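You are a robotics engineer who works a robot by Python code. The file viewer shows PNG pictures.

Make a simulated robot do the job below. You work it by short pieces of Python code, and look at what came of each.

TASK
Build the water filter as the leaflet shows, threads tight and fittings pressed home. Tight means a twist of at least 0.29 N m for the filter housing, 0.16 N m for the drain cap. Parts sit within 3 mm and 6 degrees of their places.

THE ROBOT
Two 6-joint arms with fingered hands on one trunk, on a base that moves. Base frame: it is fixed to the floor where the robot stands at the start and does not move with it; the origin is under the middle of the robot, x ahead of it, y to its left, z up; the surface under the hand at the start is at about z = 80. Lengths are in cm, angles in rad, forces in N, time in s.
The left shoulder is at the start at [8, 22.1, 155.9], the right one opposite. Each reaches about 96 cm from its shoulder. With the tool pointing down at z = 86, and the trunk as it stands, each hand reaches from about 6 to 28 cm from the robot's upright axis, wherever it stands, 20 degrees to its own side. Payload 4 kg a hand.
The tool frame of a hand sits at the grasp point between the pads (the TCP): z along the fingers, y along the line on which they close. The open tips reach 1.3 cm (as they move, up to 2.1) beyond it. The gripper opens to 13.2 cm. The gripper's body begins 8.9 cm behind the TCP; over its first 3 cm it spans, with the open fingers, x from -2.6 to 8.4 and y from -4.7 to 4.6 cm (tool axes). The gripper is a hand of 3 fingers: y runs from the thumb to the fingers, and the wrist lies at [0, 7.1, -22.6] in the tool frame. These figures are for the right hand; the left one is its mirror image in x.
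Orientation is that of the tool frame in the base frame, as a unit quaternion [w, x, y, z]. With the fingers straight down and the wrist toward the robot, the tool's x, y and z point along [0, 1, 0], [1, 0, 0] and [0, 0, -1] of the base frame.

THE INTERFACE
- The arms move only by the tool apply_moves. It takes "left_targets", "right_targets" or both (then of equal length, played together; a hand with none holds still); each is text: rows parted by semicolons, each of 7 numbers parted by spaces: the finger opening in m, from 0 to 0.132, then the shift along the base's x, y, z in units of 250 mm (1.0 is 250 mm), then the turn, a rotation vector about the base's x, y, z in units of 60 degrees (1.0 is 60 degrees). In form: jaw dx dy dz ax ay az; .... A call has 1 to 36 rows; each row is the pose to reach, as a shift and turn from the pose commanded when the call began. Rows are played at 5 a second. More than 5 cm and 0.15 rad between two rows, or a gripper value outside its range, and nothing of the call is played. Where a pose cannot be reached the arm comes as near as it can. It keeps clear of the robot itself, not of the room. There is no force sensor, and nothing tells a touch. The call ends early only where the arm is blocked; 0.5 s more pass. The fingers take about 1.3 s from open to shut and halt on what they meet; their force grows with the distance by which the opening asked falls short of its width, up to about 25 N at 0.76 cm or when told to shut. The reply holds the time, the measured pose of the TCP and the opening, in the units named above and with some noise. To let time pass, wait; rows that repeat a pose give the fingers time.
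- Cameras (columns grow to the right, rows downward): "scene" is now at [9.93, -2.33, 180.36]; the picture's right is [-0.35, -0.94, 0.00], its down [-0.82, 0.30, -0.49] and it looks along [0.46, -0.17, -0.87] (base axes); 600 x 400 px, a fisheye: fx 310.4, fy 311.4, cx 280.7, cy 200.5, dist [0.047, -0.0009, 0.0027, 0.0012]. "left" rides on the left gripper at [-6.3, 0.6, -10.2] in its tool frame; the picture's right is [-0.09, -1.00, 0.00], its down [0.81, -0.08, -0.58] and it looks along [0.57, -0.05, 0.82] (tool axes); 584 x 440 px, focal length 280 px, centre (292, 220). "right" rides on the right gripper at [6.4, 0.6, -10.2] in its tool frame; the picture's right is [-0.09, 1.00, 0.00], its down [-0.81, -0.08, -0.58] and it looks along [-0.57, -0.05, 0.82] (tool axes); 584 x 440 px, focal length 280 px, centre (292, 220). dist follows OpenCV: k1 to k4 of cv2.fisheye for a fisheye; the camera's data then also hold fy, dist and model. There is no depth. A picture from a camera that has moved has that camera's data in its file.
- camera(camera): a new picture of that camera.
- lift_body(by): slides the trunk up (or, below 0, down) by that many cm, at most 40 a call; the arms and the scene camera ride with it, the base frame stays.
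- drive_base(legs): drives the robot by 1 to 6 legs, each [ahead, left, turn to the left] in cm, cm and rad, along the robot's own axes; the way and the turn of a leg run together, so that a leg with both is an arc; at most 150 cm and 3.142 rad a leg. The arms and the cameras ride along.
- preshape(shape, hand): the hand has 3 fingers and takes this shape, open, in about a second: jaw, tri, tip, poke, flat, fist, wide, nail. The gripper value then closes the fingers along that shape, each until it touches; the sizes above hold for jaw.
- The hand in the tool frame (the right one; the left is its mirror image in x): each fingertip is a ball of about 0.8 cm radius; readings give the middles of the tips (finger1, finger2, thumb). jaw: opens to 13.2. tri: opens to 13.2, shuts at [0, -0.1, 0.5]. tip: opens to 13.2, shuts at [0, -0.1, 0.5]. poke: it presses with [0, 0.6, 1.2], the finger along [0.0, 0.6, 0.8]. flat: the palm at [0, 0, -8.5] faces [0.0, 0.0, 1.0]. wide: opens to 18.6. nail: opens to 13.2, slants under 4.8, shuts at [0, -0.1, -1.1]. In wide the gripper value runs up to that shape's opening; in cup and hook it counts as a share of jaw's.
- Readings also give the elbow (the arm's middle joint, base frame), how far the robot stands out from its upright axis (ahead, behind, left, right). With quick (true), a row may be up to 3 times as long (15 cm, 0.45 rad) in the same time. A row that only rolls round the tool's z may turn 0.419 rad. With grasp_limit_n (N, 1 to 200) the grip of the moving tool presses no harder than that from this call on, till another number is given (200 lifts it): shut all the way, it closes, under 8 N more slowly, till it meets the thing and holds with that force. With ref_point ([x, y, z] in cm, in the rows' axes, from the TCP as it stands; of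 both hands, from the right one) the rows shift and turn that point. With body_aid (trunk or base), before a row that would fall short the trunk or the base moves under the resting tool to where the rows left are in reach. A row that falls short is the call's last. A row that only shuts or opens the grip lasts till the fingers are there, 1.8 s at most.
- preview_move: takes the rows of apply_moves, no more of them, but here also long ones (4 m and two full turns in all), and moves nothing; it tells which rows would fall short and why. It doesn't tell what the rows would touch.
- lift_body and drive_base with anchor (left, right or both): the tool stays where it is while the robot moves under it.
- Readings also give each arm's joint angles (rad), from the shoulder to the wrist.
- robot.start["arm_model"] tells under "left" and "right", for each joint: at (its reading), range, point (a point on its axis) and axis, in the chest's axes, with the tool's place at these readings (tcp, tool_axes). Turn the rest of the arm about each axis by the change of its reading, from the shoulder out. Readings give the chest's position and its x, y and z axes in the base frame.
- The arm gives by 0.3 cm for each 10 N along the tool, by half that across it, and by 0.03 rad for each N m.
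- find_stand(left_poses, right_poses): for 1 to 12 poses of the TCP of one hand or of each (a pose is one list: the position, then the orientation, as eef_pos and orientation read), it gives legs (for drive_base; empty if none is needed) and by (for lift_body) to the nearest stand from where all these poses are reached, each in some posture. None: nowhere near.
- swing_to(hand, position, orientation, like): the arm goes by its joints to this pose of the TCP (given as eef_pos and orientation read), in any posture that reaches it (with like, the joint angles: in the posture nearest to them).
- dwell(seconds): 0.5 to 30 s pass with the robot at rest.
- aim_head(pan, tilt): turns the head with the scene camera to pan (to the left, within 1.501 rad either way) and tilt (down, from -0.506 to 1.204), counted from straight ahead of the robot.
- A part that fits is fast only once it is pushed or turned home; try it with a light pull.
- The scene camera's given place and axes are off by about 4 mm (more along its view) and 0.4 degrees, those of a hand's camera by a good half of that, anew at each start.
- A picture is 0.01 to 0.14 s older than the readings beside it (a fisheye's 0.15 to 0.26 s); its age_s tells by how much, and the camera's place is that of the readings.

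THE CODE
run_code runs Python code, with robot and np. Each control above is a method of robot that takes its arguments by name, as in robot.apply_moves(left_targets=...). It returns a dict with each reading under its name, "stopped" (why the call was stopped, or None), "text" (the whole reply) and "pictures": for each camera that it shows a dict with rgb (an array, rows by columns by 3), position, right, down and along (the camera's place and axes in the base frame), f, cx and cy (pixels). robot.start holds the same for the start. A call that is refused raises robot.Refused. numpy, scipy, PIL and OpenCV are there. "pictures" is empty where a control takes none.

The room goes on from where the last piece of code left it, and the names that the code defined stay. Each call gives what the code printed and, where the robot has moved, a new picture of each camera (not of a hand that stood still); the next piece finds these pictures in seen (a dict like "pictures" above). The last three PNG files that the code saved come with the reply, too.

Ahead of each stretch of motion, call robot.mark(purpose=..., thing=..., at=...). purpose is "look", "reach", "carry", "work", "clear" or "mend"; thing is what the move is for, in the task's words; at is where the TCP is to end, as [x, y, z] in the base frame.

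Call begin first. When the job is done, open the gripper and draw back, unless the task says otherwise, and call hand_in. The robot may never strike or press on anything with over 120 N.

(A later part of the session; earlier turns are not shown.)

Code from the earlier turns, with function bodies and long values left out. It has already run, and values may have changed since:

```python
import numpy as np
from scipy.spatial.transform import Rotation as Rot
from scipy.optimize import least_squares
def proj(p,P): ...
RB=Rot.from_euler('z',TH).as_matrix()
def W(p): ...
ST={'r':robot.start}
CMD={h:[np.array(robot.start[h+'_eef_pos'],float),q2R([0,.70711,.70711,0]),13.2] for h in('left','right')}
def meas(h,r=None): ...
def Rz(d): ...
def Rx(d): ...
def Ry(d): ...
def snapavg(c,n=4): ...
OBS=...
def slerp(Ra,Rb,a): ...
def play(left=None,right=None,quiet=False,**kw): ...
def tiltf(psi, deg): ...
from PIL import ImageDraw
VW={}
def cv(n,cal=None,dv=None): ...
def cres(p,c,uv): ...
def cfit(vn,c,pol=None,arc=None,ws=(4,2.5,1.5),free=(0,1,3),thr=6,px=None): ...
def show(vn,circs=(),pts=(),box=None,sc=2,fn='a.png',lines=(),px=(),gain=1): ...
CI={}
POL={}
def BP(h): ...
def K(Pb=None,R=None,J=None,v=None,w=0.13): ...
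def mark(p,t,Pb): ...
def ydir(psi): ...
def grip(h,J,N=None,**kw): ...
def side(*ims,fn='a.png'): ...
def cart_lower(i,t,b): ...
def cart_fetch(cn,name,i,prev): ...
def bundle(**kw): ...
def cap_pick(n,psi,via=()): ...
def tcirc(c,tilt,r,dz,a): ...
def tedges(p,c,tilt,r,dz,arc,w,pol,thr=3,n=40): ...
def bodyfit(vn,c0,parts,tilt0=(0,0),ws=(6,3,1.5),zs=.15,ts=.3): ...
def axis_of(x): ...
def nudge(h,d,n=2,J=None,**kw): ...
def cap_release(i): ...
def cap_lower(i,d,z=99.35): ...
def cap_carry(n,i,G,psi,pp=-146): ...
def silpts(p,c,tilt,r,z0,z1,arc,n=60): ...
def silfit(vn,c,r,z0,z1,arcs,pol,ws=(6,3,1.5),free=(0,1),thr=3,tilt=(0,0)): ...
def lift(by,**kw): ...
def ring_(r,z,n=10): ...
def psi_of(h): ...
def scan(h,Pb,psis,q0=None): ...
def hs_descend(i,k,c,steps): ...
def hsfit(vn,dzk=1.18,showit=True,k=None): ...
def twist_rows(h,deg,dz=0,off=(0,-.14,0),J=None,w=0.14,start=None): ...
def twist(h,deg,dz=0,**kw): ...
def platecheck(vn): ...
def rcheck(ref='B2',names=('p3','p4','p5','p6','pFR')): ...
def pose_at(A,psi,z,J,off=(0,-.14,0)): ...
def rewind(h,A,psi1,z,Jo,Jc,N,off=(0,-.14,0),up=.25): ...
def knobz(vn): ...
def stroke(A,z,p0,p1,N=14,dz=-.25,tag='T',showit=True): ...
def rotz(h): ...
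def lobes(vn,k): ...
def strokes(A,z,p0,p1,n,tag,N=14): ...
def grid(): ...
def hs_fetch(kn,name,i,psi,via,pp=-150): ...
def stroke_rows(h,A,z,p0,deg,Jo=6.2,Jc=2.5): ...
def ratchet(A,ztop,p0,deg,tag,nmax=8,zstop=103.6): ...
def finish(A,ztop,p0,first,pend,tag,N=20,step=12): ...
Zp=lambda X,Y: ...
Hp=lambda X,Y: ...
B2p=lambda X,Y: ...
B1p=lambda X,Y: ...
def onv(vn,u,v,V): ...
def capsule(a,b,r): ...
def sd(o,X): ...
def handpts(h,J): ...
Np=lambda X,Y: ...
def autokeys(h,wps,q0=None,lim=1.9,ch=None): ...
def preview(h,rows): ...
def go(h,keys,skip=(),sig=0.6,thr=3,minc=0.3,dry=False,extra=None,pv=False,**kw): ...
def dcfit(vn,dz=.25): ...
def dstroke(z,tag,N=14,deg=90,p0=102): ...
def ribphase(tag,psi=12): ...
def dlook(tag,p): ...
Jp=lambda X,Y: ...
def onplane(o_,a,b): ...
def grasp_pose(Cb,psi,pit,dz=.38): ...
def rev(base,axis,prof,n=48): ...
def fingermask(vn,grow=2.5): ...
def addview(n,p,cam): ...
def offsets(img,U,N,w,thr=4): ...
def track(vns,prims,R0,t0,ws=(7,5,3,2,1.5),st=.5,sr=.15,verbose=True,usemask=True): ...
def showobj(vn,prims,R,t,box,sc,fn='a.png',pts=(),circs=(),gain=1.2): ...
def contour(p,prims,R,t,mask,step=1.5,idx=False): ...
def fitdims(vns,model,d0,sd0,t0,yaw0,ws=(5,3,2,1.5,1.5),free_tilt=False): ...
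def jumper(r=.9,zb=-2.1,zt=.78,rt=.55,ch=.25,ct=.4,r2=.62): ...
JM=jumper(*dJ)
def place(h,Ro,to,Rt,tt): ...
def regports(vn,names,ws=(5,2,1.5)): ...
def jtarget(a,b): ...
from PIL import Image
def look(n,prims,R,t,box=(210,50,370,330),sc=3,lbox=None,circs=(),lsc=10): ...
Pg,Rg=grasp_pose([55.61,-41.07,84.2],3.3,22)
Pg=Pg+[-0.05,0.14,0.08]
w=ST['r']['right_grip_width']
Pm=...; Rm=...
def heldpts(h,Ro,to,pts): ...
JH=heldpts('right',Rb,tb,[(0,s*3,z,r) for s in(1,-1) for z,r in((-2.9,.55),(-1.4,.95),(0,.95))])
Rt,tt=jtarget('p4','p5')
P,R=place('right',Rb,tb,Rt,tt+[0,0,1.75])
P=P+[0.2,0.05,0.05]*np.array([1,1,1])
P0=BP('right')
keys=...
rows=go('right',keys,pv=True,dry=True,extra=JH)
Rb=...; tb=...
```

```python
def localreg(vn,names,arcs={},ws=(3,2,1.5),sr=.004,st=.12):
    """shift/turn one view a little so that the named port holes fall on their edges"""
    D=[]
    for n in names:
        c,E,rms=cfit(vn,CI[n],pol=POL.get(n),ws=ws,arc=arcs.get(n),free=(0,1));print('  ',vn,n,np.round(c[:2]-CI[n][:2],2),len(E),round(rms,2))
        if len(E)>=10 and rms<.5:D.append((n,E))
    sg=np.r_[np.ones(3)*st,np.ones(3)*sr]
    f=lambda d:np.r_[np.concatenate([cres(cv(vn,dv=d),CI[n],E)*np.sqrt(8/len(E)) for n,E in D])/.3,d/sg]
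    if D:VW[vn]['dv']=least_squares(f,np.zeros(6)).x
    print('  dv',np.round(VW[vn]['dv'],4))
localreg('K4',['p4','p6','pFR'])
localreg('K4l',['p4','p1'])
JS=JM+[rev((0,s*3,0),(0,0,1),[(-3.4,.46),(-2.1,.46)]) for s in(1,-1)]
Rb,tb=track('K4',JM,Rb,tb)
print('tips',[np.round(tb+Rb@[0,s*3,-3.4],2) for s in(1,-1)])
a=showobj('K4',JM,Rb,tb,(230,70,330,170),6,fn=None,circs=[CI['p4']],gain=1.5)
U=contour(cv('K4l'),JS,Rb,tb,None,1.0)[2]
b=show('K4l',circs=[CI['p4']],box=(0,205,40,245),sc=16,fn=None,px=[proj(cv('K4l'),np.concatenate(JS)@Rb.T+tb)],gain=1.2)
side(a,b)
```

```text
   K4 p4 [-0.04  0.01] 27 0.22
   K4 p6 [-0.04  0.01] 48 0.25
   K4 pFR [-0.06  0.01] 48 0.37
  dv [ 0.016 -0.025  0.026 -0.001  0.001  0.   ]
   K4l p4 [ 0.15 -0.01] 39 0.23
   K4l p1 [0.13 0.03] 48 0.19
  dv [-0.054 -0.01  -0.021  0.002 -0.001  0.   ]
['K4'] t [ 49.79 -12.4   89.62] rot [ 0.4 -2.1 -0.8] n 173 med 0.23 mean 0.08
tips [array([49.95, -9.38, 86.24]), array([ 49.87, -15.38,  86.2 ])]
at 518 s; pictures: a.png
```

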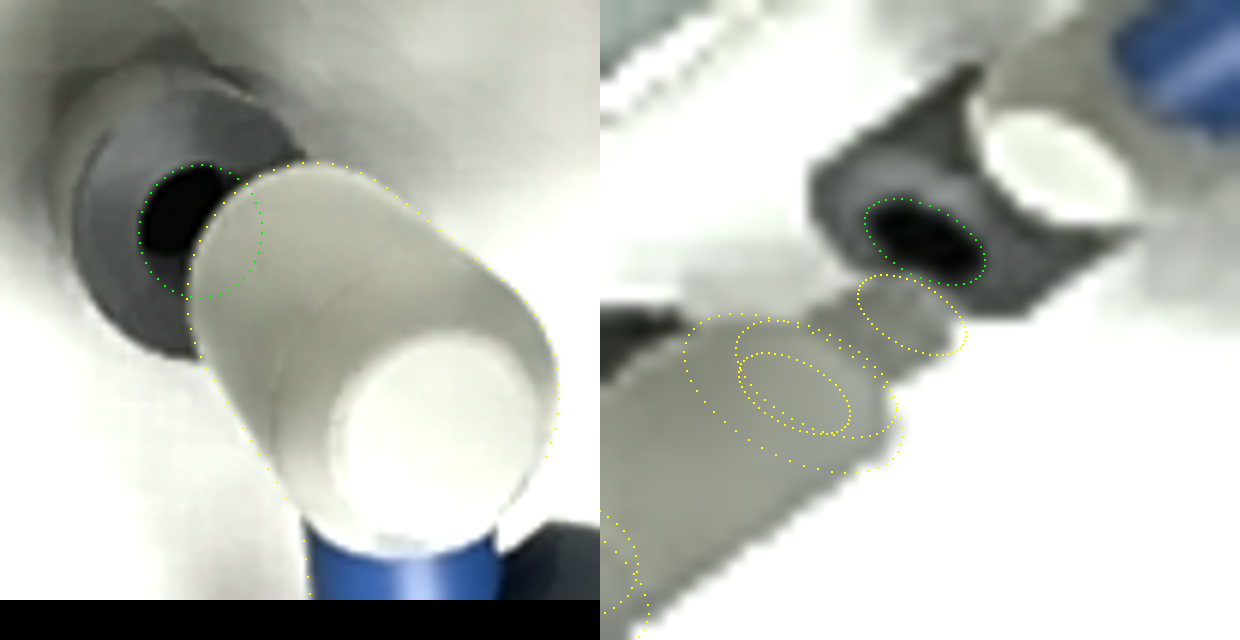

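```python
Rt,tt=jtarget('p4','p5');tt[2]=87.8
P,R=place('right',Rb,tb,Rt,tt+[0.03,0,1.42])
go('right',[K(P,R,v=0.3)],skip=('p4','p5'))
def look2(n,prims,R,t,names,lnames=None,box=(230,70,330,170),lbox=(0,205,40,245),lprims=None,sc=6,lsc=16):
    addview(n,snapavg('right'),'right')
    if names:localreg(n,names)
    R,t=track(n,prims,R,t);ims=[showobj(n,prims,R,t,box,sc,fn=None,circs=[CI[k] for k in names],gain=1.5)]
    if lbox:
        addview(n+'l',snapavg('left',8),'left')
        if lnames:localreg(n+'l',lnames)
        ims.append(show(n+'l',circs=[CI[k] for k in lnames or []],box=lbox,sc=lsc,fn=None,px=[proj(cv(n+'l'),np.concatenate(lprims or prims)@R.T+t)],gain=1.2))
    side(*ims);return R,t
Rb,tb=look2('K5',JM,Rt,tt+[0,0,1.42],['p6','pFR'],['p1'],lprims=JS)
print('tips',[np.round(tb+Rb@[0,s*3,-3.4]-CI[k][:3],2) for s,k in((1,'p4'),(-1,'p5'))])
```

```text
right 4 rows; margins [1.49 1.1  0.97 2.71 0.06 2.61] err 0.0001 jump 0.02 bad [] end q [-0.38 -0.04  0.    1.56  0.16 -1.95  0.39]
  clearance {'H3': (2.4, 0, 6), 'H2': (2.3, 3, 2)}
  right at [ 49.39 -12.28  89.39] err [ 0.14 -0.09 -0.07] rot [-0.  -0.   0.1] grip 1.25 q [-0.382, -0.049, 0.0, 1.578, 0.152, -1.944, 0.391]
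   K5 p6 [-0.01 -0.25] 48 0.16
   K5 pFR [ 0.03 -0.35] 48 0.18
  dv [ 0.011 -0.12  -0.002  0.003 -0.001  0.001]
['K5'] t [ 49.42 -12.34  89.23] rot [-0.8 -4.2 -1.6] n 185 med 0.23 mean 0.10
   K5l p1 [0.12 0.01] 48 0.17
  dv [-0.01  -0.025 -0.028  0.001 -0.001  0.001]
tips [array([ 0.23, -0.11,  0.17]), array([ 0.08, -0.11,  0.25])]
at 520 s; pictures: scene, right, a.png
```

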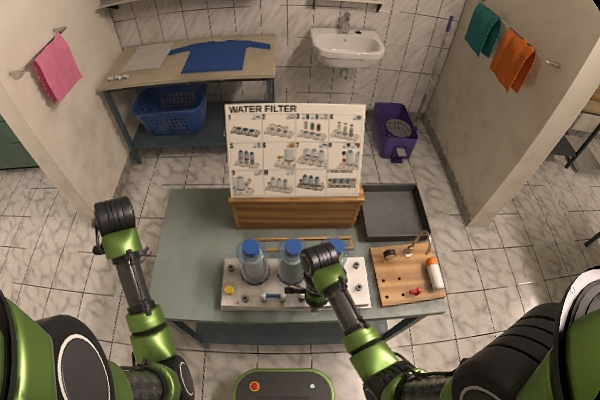

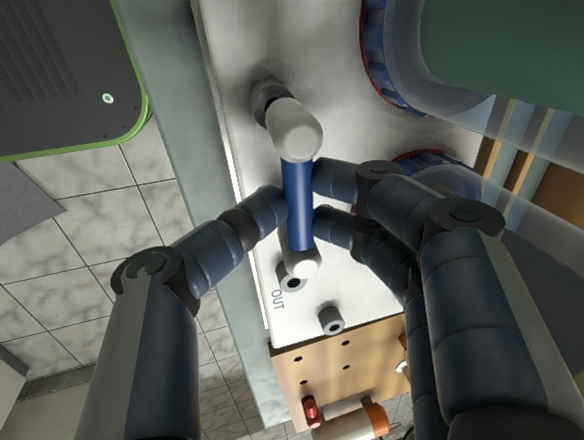

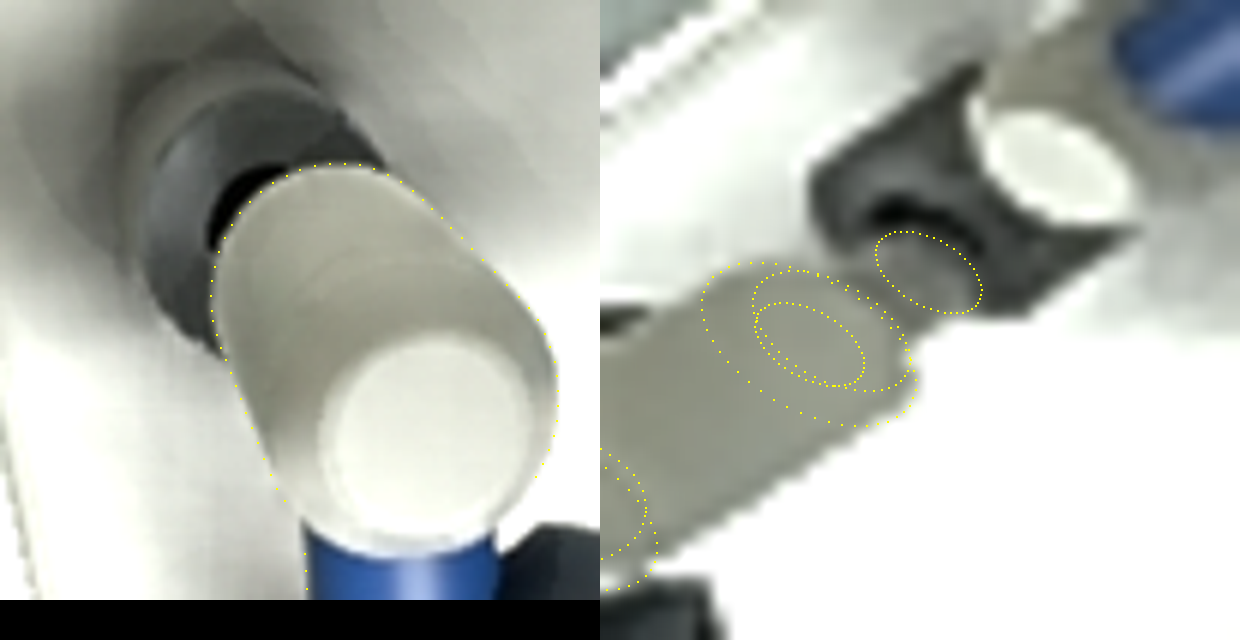

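```python
def inhand(vn,prims,R,t):
    R,t=track(vn,prims,R,t,verbose=False);p=cv(vn,dv=np.zeros(6));q=cv(vn)
    C0=np.stack([p['right'],p['down'],p['along']],1);C1=np.stack([q['right'],q['down'],q['along']],1)
    t0=p['position']+C0@C1.T@(t-q['position']);R0=C0@C1.T@R
    P,Rm=VW[vn]['tool'];return Rm.T@RB@R0,Rm.T@(W(t0)-P)
ref=None
for vn,R,t in (('J6',np.eye(3),[49.57,-.29,89.38]),('J7',Rx(5)@Ry(-4.6),[49.39,-.56,88.76]),('J9',np.eye(3),[49.61,-.35,88.06]),('K2',Rz(3.4),[55.54,-41.14,84.15]),('K3',Rz(3)@Ry(-5.4),[55.66,-40.85,88.37]),('K4',Ry(-2),[49.79,-12.4,89.62]),('K5',Rb,tb)):
    Ri,ti=inhand(vn,JM,R,np.array(t,float))
    if ref is None:ref=Ri
    print(vn,np.round(ti,2),np.round(np.degrees(Rot.from_matrix(ref.T@Ri).as_rotvec()),1),np.round(VW[vn]['tips'],2).tolist())
a=show('K4',box=(230,130,400,290),sc=4,fn=None,gain=1.6);b=show('K5',box=(230,130,400,290),sc=4,fn=None,gain=1.6);side(a,b)
```

```text
J6 [0.03 0.07 0.24] [0. 0. 0.] [[1.21, 1.21, 0.5], [-1.22, 1.21, 0.52], [0.07, -1.25, 0.3]]
J7 [ 0.07 -0.06  0.12] [ 4.8 -4.3 -1.4] [[1.23, 1.08, 0.47], [-1.2, 1.09, 0.3], [0.07, -1.25, 0.3]]
J9 [-0.01 -0.05  0.12] [ 2.9 -2.7  0.4] [[1.25, 1.16, 0.49], [-1.17, 1.2, 0.44], [0.07, -1.25, 0.3]]
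K2 [-0.11 -0.08  0.43] [-0.7  7.1 -0.5] [[1.13, 2.07, 0.61], [-1.16, 2.12, 0.47], [0.06, -2.27, 0.36]]
K3 [ 0.14 -0.1   0.21] [-0.6  1.8 -1. ] [[1.2, 1.27, 0.33], [-1.26, 1.19, 0.52], [0.0, -1.24, 0.31]]
K4 [-0.09  0.01  0.25] [-0.4 -0.1 -1.2] [[1.25, 1.21, 0.4], [-1.26, 1.21, 0.43], [0.0, -1.24, 0.31]]
K5 [-0.18 -0.03  0.08] [-1.2 -4.7 -2.6] [[1.19, 1.13, 0.34], [-1.23, 1.13, 0.42], [0.0, -1.24, 0.31]]
at 520 s; pictures: a.png
```

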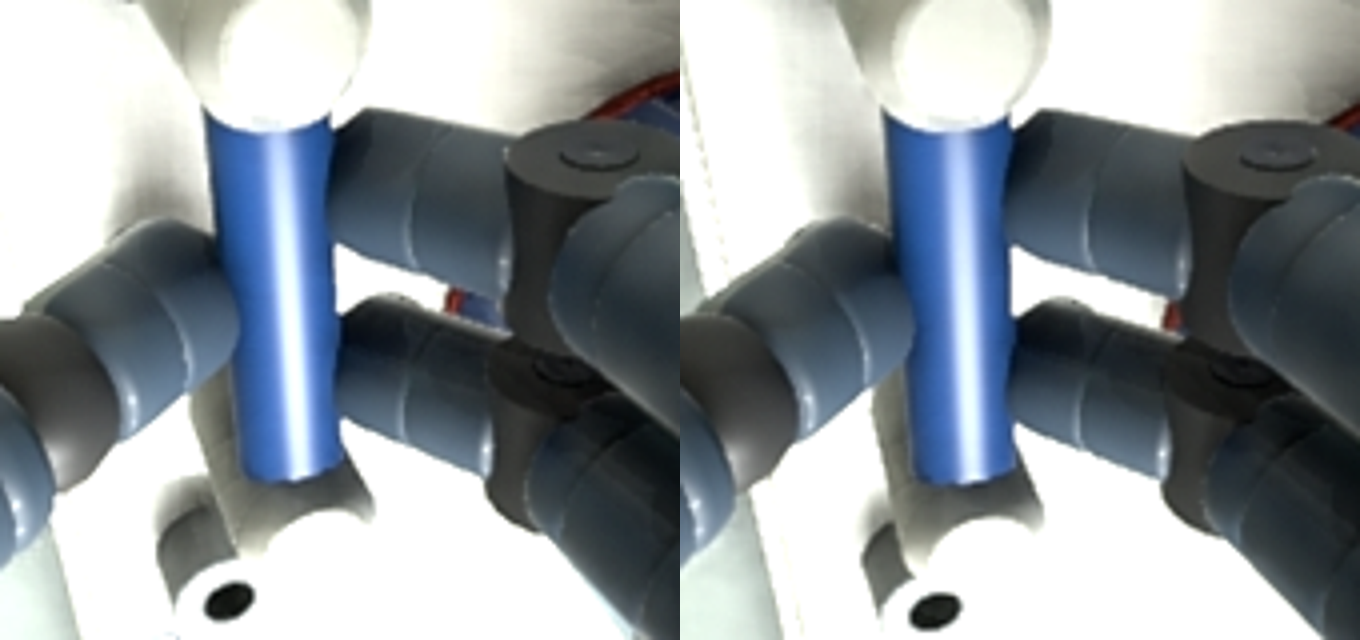

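```python
VW['K5']['dv']=np.zeros(6)
localreg('K5',['p4','p6','pFR'],arcs={'p4':(85,195)})
Rb,tb=track('K5',JM,Rb,tb)
print('tips',[np.round(tb+Rb@[0,s*3,-3.4]-CI[k][:3],2) for s,k in((1,'p4'),(-1,'p5'))])
showobj('K5',JM,Rb,tb,(240,70,350,340),4,circs=[CI[k] for k in('p4','p6','pFR')],gain=1.5)
```

```text
K5 p4 [-0.05 -0.1 ] 45 0.15
   K5 p6 [-0.01 -0.25] 48 0.16
   K5 pFR [ 0.03 -0.35] 48 0.18
  dv [ 0.021 -0.119  0.079  0.002 -0.001  0.003]
['K5'] t [ 49.45 -12.4   89.16] rot [-0.8 -4.2 -1.7] n 185 med 0.25 mean 0.09
tips [array([ 0.26, -0.17,  0.11]), array([ 0.1 , -0.17,  0.19])]
at 520 s; pictures: a.png
```

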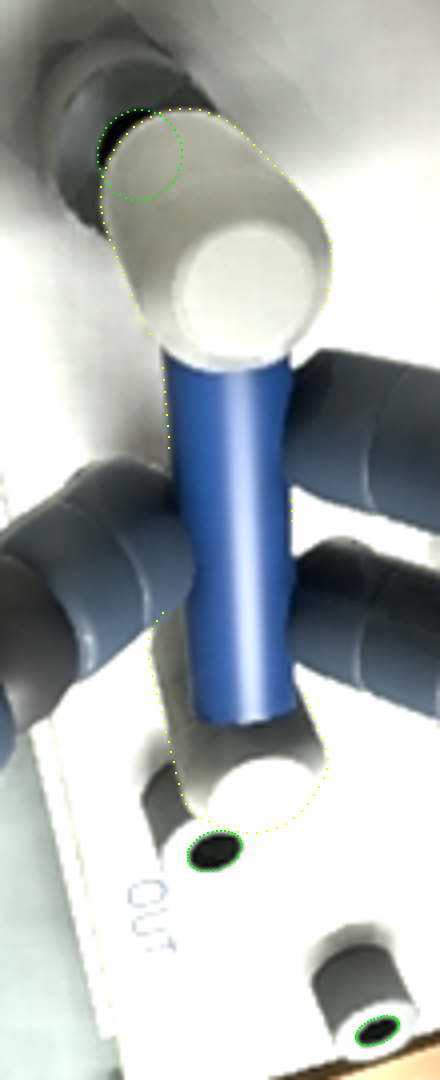

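```python
def aim(h,Ro,to,Rt,tip,port,dz,bias=(0,0)):
    tt=np.r_[CI[port][:2]+bias,CI[port][2]+dz]-Rt@np.array(tip,float);return place(h,Ro,to,Rt,tt),tt
Rt0,_=jtarget('p4','p5');Rt=Rt0@Ry(-2)@Rx(-2.0)
(P,R),tt=aim('right',Rb,tb,Rt,[0,3,-3.4],'p4',0.2,(0.03,0));print(P-BP('right'))
mark('mend','jumper',P)
go('right',[K(P,R,v=0.3)],skip=('p4','p5'),grasp_limit_n=12)
addview('K6',snapavg('right'),'right');localreg('K6',['p6','pFR'])
Rb,tb=track('K6',JM,Rt,tt)
print('tips',[np.round(tb+Rb@[0,s*3,-3.4]-CI[k][:3],2) for s,k in((1,'p4'),(-1,'p5'))])
Ri,ti=inhand('K6',JM,Rb,tb);print(np.round(ti,2),np.round(np.degrees(Rot.from_matrix(ref.T@Ri).as_rotvec()),1))
def both(n,prims,R,t,names,lnames,box=(230,70,330,170),lbox=(0,205,40,245),lprims=None,sc=6,lsc=16):
    addview(n+'l',snapavg('left',8),'left')
    if lnames:localreg(n+'l',lnames[:1])
    side(showobj(n,prims,R,t,box,sc,fn=None,circs=[CI[k] for k in names],gain=1.5),show(n+'l',circs=[CI[k] for k in lnames],box=lbox,sc=lsc,fn=None,px=[proj(cv(n+'l'),np.concatenate(lprims or prims)@R.T+t)],gain=1.2))
both('K6',JM,Rb,tb,['p4'],['p1','p4'],lprims=JS)
```

```text
[-0.021  0.243  0.161]
right 3 rows; margins [1.47 1.12 1.01 2.71 0.02 2.61] err 0.0001 jump 0.02 bad [] end q [-0.39 -0.01  0.    1.53  0.15 -1.99  0.38]
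  clearance {'H3': (2.5, 0, 6), 'H2': (1.9, 2, 2)}
  right at [ 49.3  -12.02  89.56] err [ 0.08 -0.07 -0.07] rot [ 0.1 -0.2  0.1] grip 1.18 q [-0.394, -0.019, 0.0, 1.55, 0.145, -1.988, 0.382]
   K6 p6 [ 0.02 -0.  ] 48 0.25
   K6 pFR [0.01 0.01] 48 0.3
  dv [-0.01  -0.016 -0.058 -0.    -0.    -0.   ]
['K6'] t [ 49.31 -11.99  89.24] rot [-2.8 -3.2  0.4] n 193 med 0.17 mean 0.04
tips [array([-0.04,  0.12,  0.08]), array([0.02, 0.12, 0.37])]
[-0.01 -0.05  0.35] [-1.9 -5.7 -2.1]
   K6l p1 [0.12 0.02] 48 0.18
  dv [-0.011 -0.022 -0.029  0.001 -0.001  0.001]
at 521 s; pictures: scene, right, a.png
```

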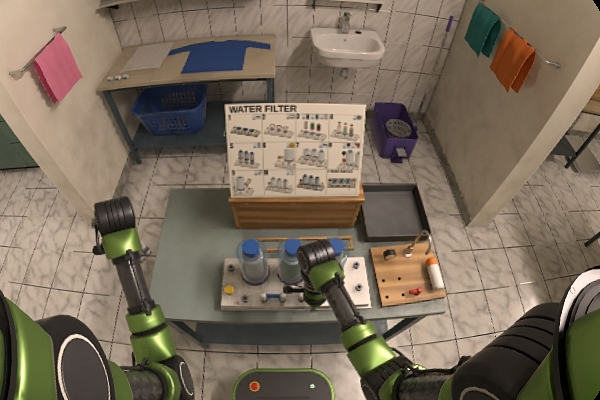

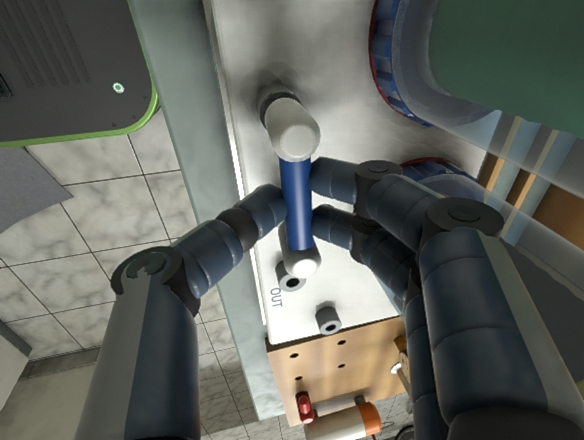

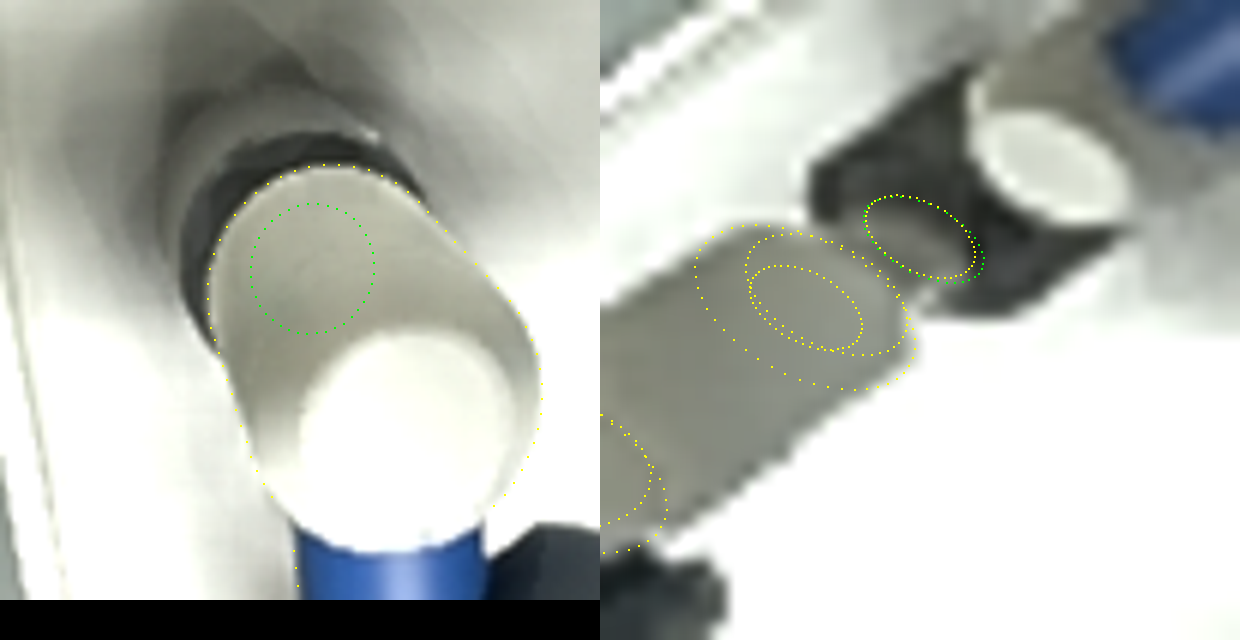

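```python
P0=BP('right');R0=CMD['right'][1]
mark('work','jumper',P0+[0,0,-1.7])
play(right=[(W(P0+d),R0,0.0) for d in np.array([[0.03,-0.08,-0.05],[0.04,-0.11,-0.2],[0.04,-0.12,-0.4],[0.04,-0.12,-0.6]])])
addview('K7',snapavg('right'),'right');localreg('K7',['p6','pFR'])
Rb,tb=track('K7',JM,Rb,tb-[0,0,.4])
print('tips',[np.round(tb+Rb@[0,s*3,-3.4]-CI[k][:3],2) for s,k in((1,'p4'),(-1,'p5'))])
both('K7',JM,Rb,tb,['p4'],['p1','p4'],lprims=JS)
```

```text
right at [ 49.33 -12.13  88.88] err [ 0.07 -0.05 -0.15] rot [ 0.2 -0.3  0.1] grip 1.08 q [-0.389, -0.017, 0.0, 1.531, 0.141, -1.97, 0.375]
   K7 p6 [-0.1  -0.04] 48 0.28
   K7 pFR [-0.12 -0.01] 48 0.32
  dv [ 0.066 -0.078 -0.087 -0.001  0.002 -0.   ]
['K7'] t [ 49.37 -12.15  88.65] rot [-1.9 -3.  -0.1] n 195 med 0.21 mean 0.05
tips [array([ 0.03,  0.02, -0.47]), array([ 0.04,  0.02, -0.27])]
   K7l p1 [0.13 0.03] 48 0.16
  dv [-0.014 -0.023 -0.03   0.001 -0.002  0.001]
at 522 s; pictures: scene, right, a.png
```

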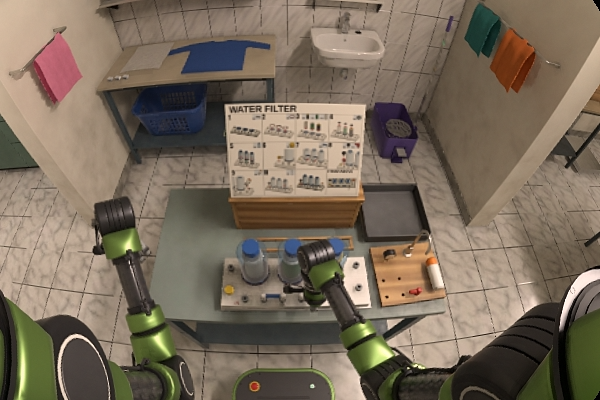

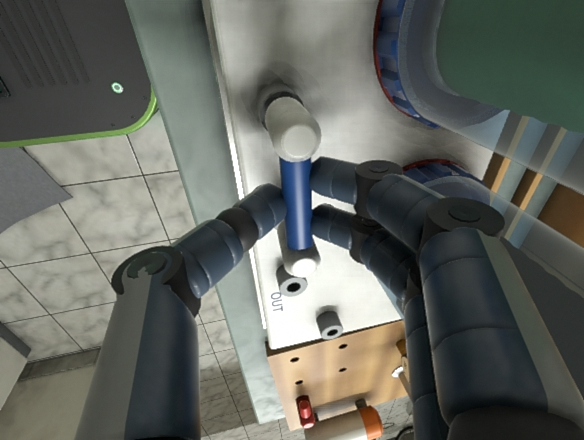

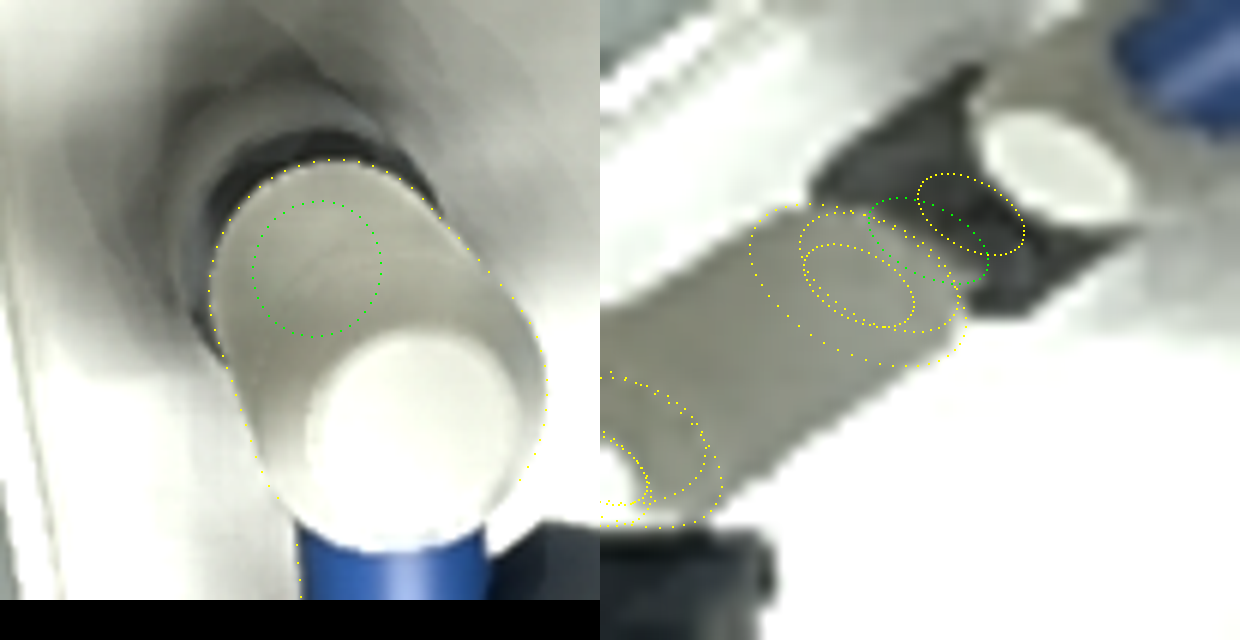

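```python
Rt,tt=jtarget('p4','p5');Rt=Rt@Ry(-0.7)
P1,R1=place('right',Rb,tb,Rt,np.r_[tt[:2]+[-0.02,0],88.3])
P2=P1+[0,0,-1.15];print(BP('right'),P1)
mark('work','jumper',P1-[0,0,.5])
go('right',[K(P1,R1,v=0.3),K(P2,R1,v=0.35)],skip=('p4','p5'),grasp_limit_n=22)
addview('K8',snapavg('right'),'right');localreg('K8',['p6','pFR'])
Rb,tb=track('K8',JM,Rt,np.r_[tt[:2],87.8])
both('K8',JM,Rb,tb,['p4'],['p1','p4'],lprims=JS)
```

```text
[ 49.265 -12.071  89.026] [ 49.399 -12.212  88.677]
right 7 rows; margins [1.48 1.15 1.06 2.69 0.02 2.63] err 0.0001 jump 0.02 bad [] end q [-0.36  0.02  0.    1.44  0.17 -1.96  0.34]
  clearance {'H3': (2.0, 6, 6), 'H2': (1.8, 6, 2), 'plate': (2.1, 6, 8)}
  right at [ 49.49 -12.25  87.95] err [ 0.09 -0.03  0.42] rot [-0.  -0.3  0.2] grip 1.13 q [-0.358, 0.01, 0.0, 1.463, 0.169, -1.965, 0.335]
   K8 p6 [0.1  0.02] 48 0.26
   K8 pFR [0.1  0.01] 48 0.28
  dv [-0.078  0.021 -0.061  0.    -0.002 -0.001]
['K8'] t [ 49.52 -12.23  87.8 ] rot [-0.3 -0.2  0. ] n 176 med 0.19 mean 0.03
   K8l p1 [0.2  0.13] 48 0.22
  dv [-0.035 -0.021 -0.051  0.001 -0.003  0.   ]
at 523 s; pictures: scene, right, a.png
```

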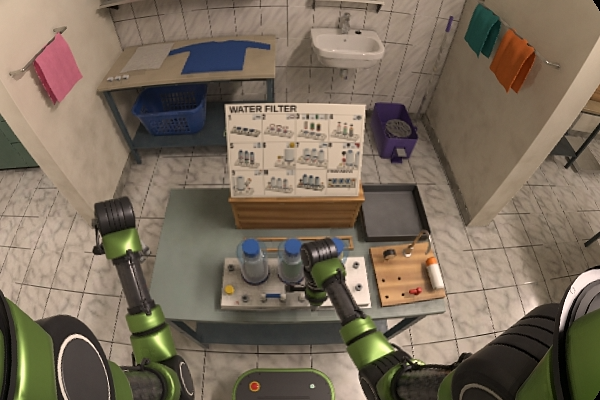

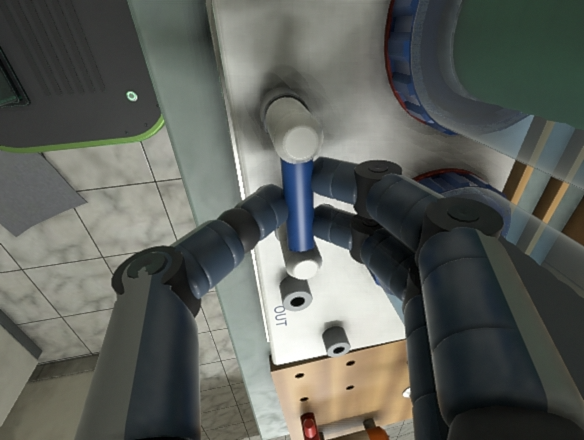

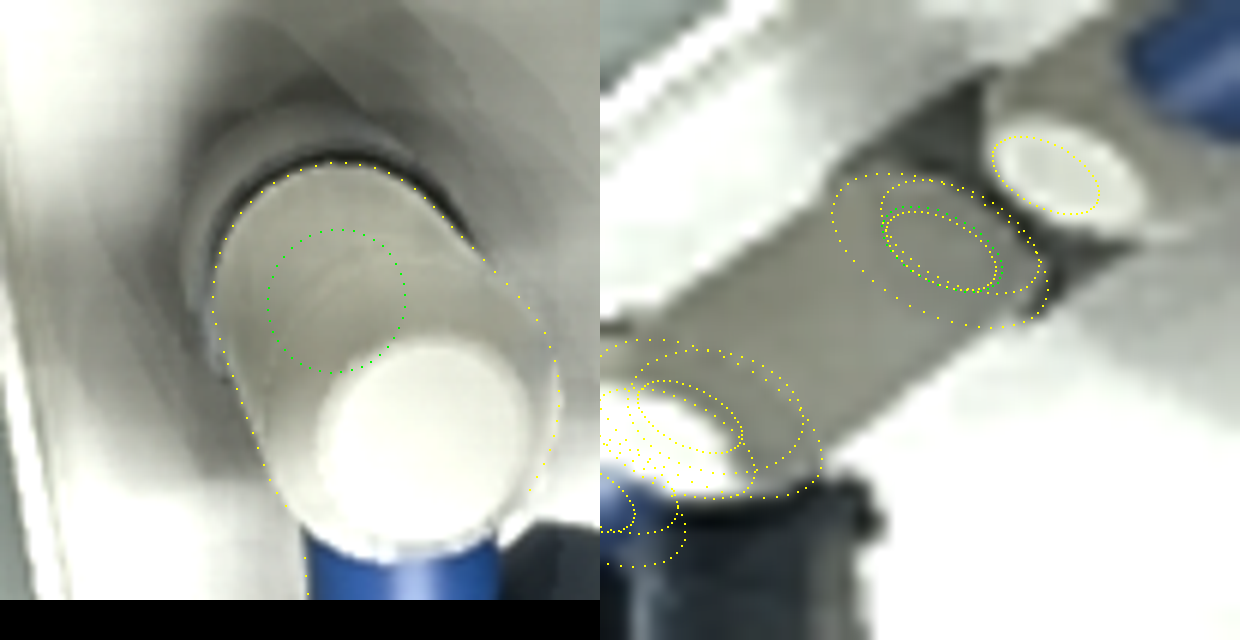

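```python
P0=BP('right');R0=CMD['right'][1]
nudge('right',[0,0,-0.22],2)
addview('K9',snapavg('right'),'right');localreg('K9',['p6','pFR']);Rb,tb=track('K9',JM,Rb,tb)
nudge('right',[0.02,0,1.05],3)
addview('K10',snapavg('right'),'right');localreg('K10',['p6','pFR']);Rb,tb=track('K10',JM,Rb,tb)
both('K10',JM,Rb,tb,['p4'],['p1','p4'],lprims=JS)
```

```text
right at [ 49.47 -12.24  87.9 ] err [ 0.07 -0.03  0.59] rot [-0.  -0.3  0.2] grip 1.16 q [-0.358, 0.01, 0.0, 1.463, 0.168, -1.963, 0.337]
   K9 p6 [0.11 0.02] 48 0.28
   K9 pFR [0.1  0.01] 48 0.32
  dv [-0.091  0.014 -0.08   0.    -0.002 -0.002]
['K9'] t [ 49.51 -12.21  87.78] rot [-0.8 -0.7  0.1] n 191 med 0.22 mean 0.10
  right at [ 49.39 -12.21  88.05] err [-0.03  0.   -0.31] rot [-0.   0.1  0.3] grip 1.07 q [-0.358, 0.007, 0.0, 1.475, 0.169, -1.976, 0.339]
   K10 p6 [-0.01 -0.01] 48 0.24
   K10 pFR [-0.   -0.03] 48 0.25
  dv [ 0.024  0.003 -0.024  0.001 -0.001 -0.   ]
['K10'] t [ 49.5  -12.2   87.82] rot [-0.5 -0.3  0. ] n 183 med 0.21 mean 0.06
   K10l p1 [ 0.13 -0.03] 48 0.15
  dv [-0.006 -0.03  -0.026  0.001 -0.001  0.001]
at 525 s; pictures: scene, a.png
```

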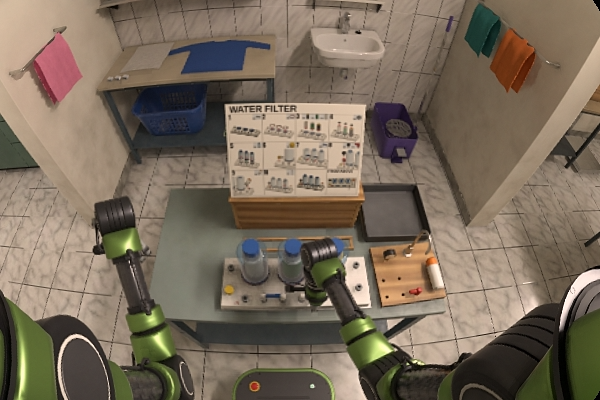

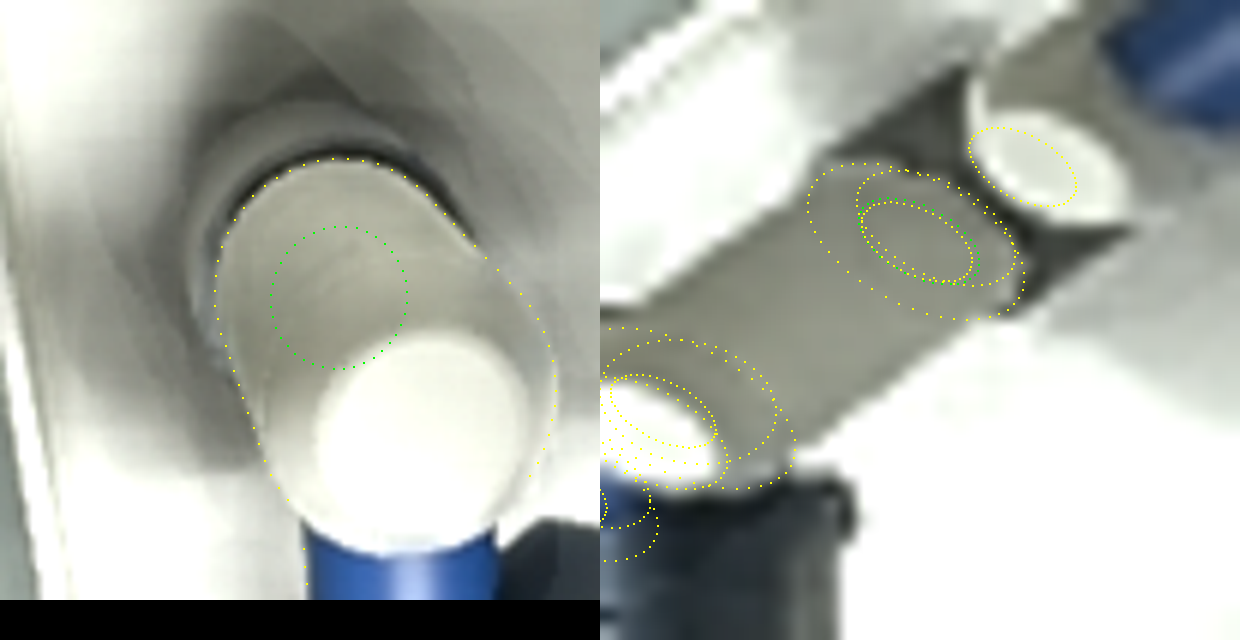

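```python
P0=BP('right');R0=CMD['right'][1]
mark('clear','jumper',P0+[-0.9,0,3.6])
play(right=[(W(P0+[0,0,-0.35]),R0,1.2),(W(P0+[0,0,-0.35]),R0,2.8)])
OBS['jB']=capsule((49.5,-15.28,87.75),(49.52,-9.28,87.75),0.95)
OBS['jB1']=('cyl',49.52,-9.28,0.95,84,88.6);OBS['jB2']=('cyl',49.5,-15.28,0.95,84,88.6)
def crop(vn,P,r,sz=400,gain=1.3,**kw):
    p=cv(vn);c=proj(p,np.array(P,float));d=(np.array(P)-p['position'])@p['along'];k=int(r*p['f']/d)
    box=(int(c[0])-k,int(c[1])-k,int(c[0])+k,int(c[1])+k);im=show(vn,box=box,sc=sz/(2*k),fn=None,gain=gain,**kw);ImageDraw.Draw(im).text((3,3),vn+str(box),fill=(255,255,0));return im
def grid(ims,nc,fn='a.png'):
    w=max(i.width for i in ims);h=max(i.height for i in ims);o=Image.new('RGB',(w*nc,h*((len(ims)+nc-1)//nc)))
    for i,m in enumerate(ims):o.paste(m,(w*(i%nc),h*(i//nc)))
    o.save(fn)
vs=['B1','B2','B3','B4','N1','J1','J4','K1','K2','K3']
for v in vs:print(v,np.round(cv(v)['position'],1),np.round(proj(cv(v),np.array([64.4,-40.3,86])),0),np.round(proj(cv(v),np.array([50.1,-48.5,84])),0))
grid([crop(v,[64.4,-40.3,85.6],4.5,330) for v in vs],4,'a.png')
grid([crop(v,[50.1,-48.3,83.8],3.5,330) for v in vs],4,'b.png')
```

```text
right at [ 49.52 -12.32  88.06] err [ 0.1  -0.11  0.05] rot [-0.1 -0.2  0.2] grip 2.89 q [-0.358, 0.009, 0.0, 1.47, 0.168, -1.969, 0.339]
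B1 [ 44.  -51.8 113.1] [340. 243.] [309. 106.]
B2 [ 44.  -52.1 129.4] [327. 183.] [304.  79.]
B3 [ 43.9 -51.9 118.5] [334. 219.] [307.  96.]
B4 [ 42.  -31.4 110.2] [276.  21.] [213. 174.]
N1 [ 70.9 -59.6  99.2] [127. 300.] [324. 332.]
J1 [ 45.7 -35.5  97.5] [510. 114.] [287. 261.]
J4 [ 45.9 -35.4  97.8] [501. 117.] [281. 260.]
K1 [ 51.  -35.2  96.6] [451. 139.] [207. 300.]
K2 [ 51.5 -34.9  94. ] [488. 162.] [206. 342.]
K3 [ 51.6 -34.7  98. ] [422. 142.] [197. 293.]
at 526 s; pictures: scene, right, a.png, b.png
```

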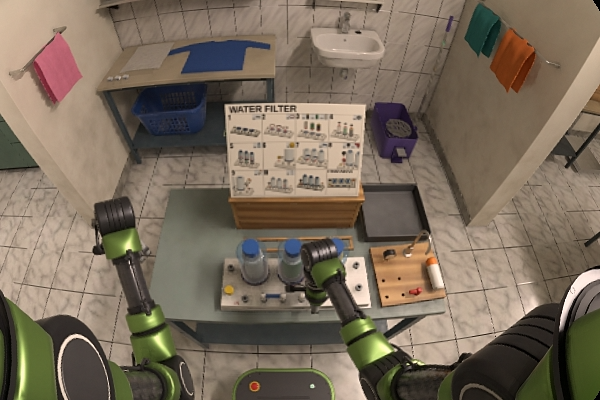

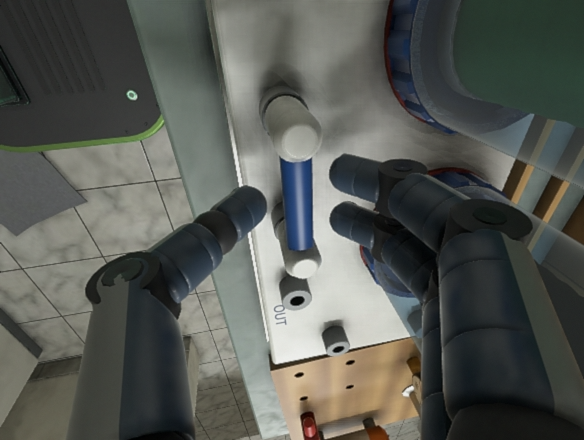

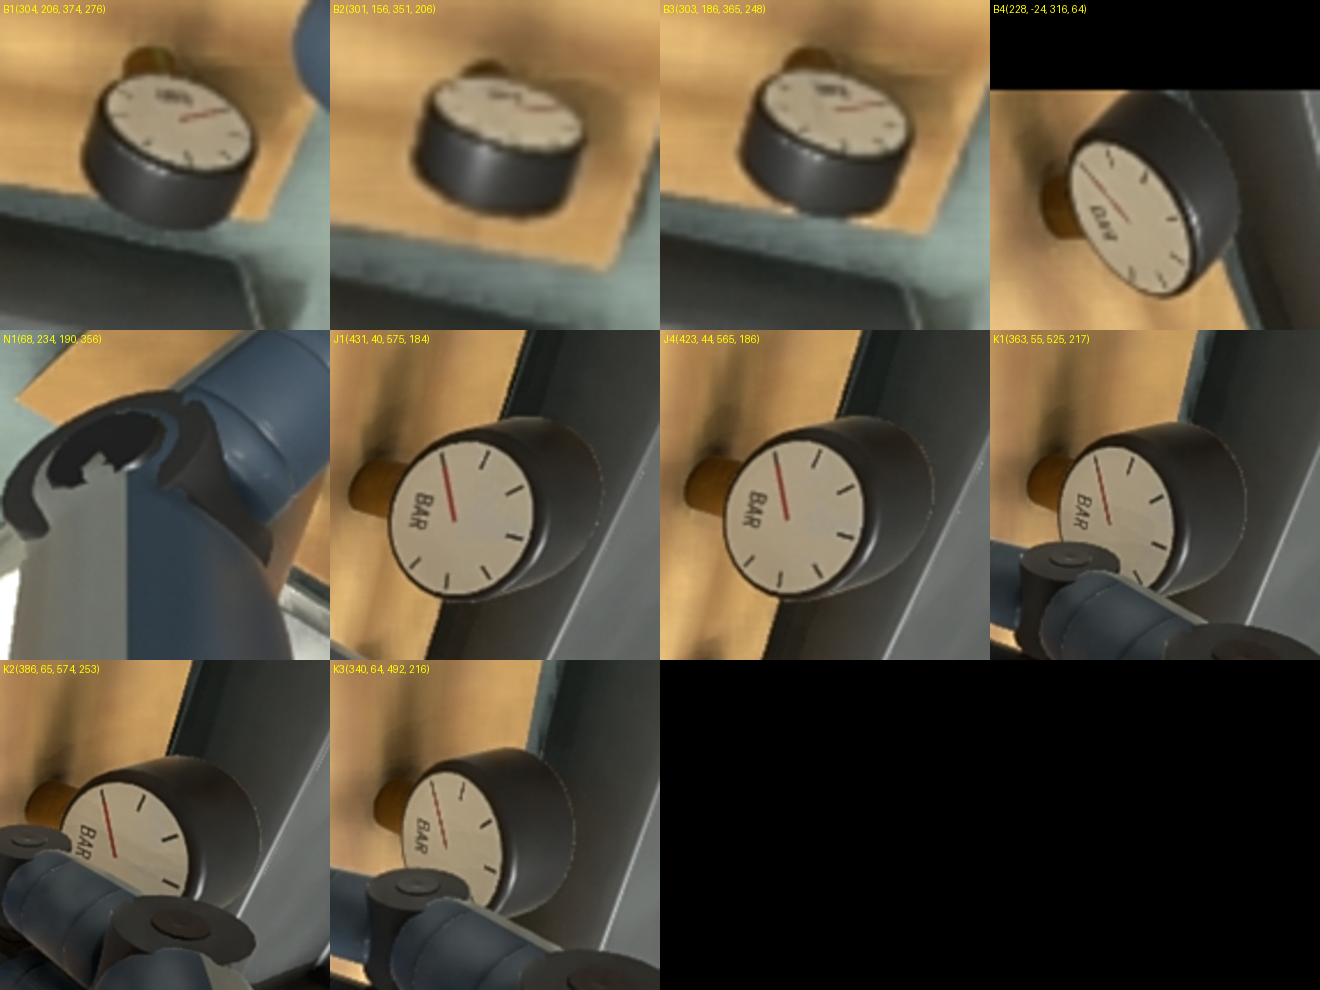

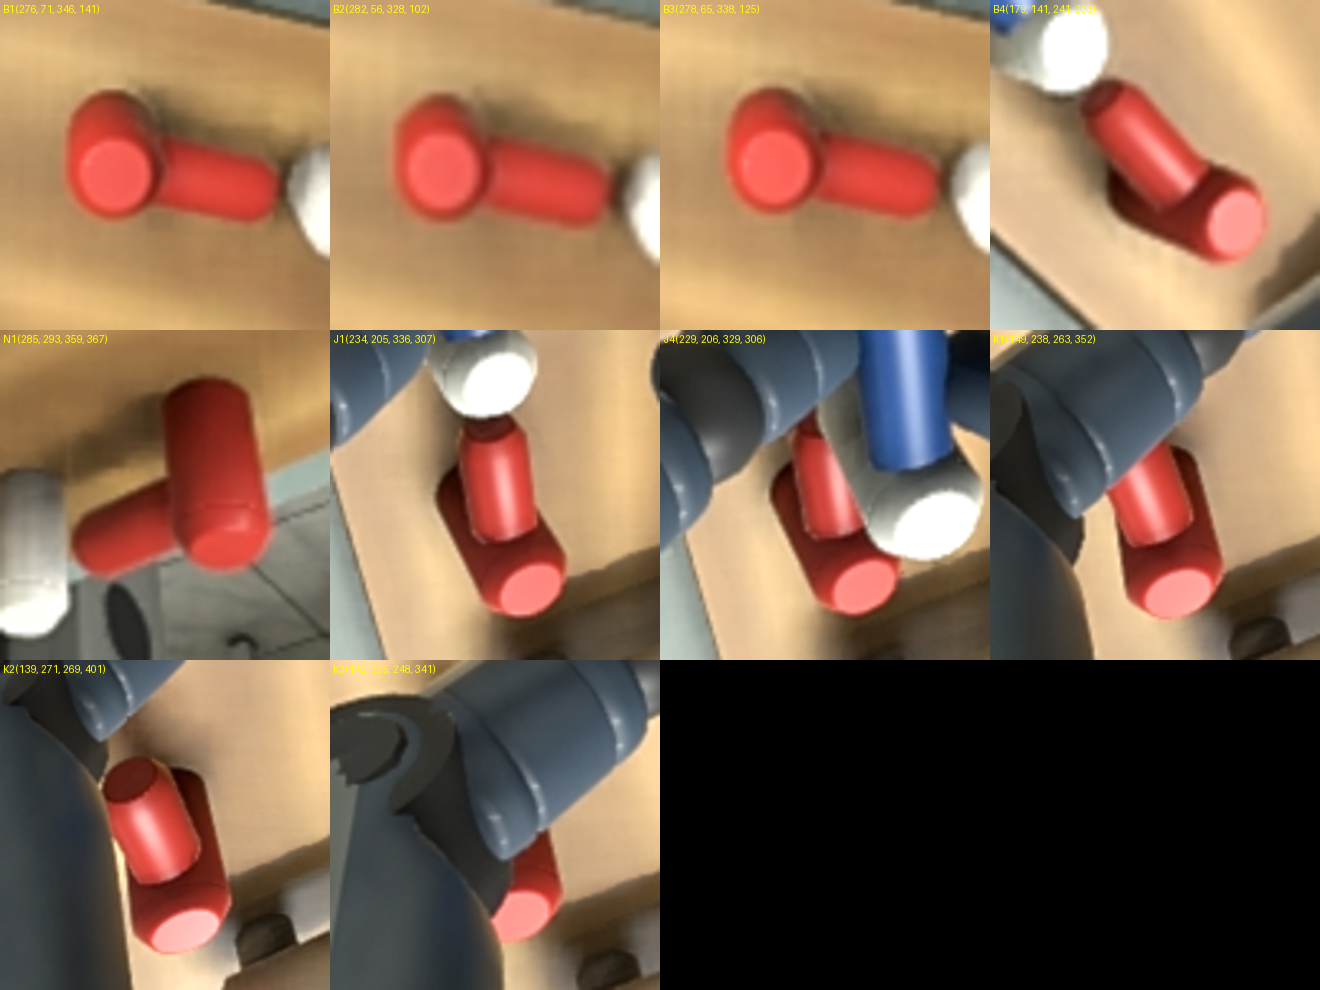

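```python
def elbow(r=.95,h=3.3,r2=.68,ct=.45,za=2.25,ra=.68,La=3.3,ra2=.52,ca=.35,zb=0.):
    return [rev((0,0,0),(0,0,1),[(zb,r-.2),(zb+.2,r),(h-ct,r),(h,r2)]),rev((0,0,za),(0,1,0),[(0.3,ra),(La-ca,ra),(La,ra2)])]
te,Re,de=fitdims(['B1','B3','B4','N1','J1','K2'],elbow,[.95,3.3,.68,.45,2.25,.68,3.3,.52,.35,0],[.2,.4,.2,.2,.3,.2,.4,.2,.2,.01],[50.13,-49.53,82.0],3.3)
EM=elbow(*de)
def gauge(R=2.15,zc=4.6,u0=-1.0,u1=1.0,rn=.75,c=.12,zb=0.):
    return [rev((0,0,zc),(1,0,0),[(u0,R-c),(u0+c,R),(u1-c,R),(u1,R-c)],n=72),rev((0,0,0),(0,0,1),[(zb,rn),(zc-1.9,rn)])]
tg,Rg_,dg=fitdims(['B1','B3','B4','J1','K1','K2','K3'],gauge,[2.15,4.6,-1,1,.75,.12,0],[.3,.4,.3,.3,.2,.05,.01],[64.4,-40.3,82.0],3.3)
GM=gauge(*dg)
def cropo(vn,prims,R,t,P,r,sz=330,**kw):
    U=contour(cv(vn),prims,R,t,fingermask(vn) if 'tips' in VW[vn] else None,2.5)[2];return crop(vn,P,r,sz,px=[U],**kw)
grid([cropo(v,EM,Re,te,[50.1,-48.3,83.8],3.2) for v in ['B1','B4','N1','J1','K2']]+[cropo(v,GM,Rg_,tg,[64.4,-40.3,85.6],4.2) for v in ['B1','B3','B4','J1','K1','K2','K3']],4)
```

```text
t [ 50.08 -49.44  81.86] yaw [ 2.6 -0.  -0. ] dims [ 0.976  3.557  0.718  0.407  2.274  0.649  3.393  0.463  0.424 -0.   ] shifts [-0.06  0.05 -0.09 -0.08 -0.03 -0.08 -0.01 -0.07  0.05 -0.01 -0.07  0.03] n 495 med 0.13
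t [ 64.7  -40.51  81.29] yaw [4.4 0.  0. ] dims [ 2.18   4.672 -1.141  1.354  0.721  0.098 -0.   ] shifts [-0.03 -0.16 -0.09 -0.07 -0.14  0.05 -0.06 -0.01 -0.01 -0.01  0.01  0.01  0.37 -0.06] n 398 med 0.52
at 526 s; pictures: a.png
```

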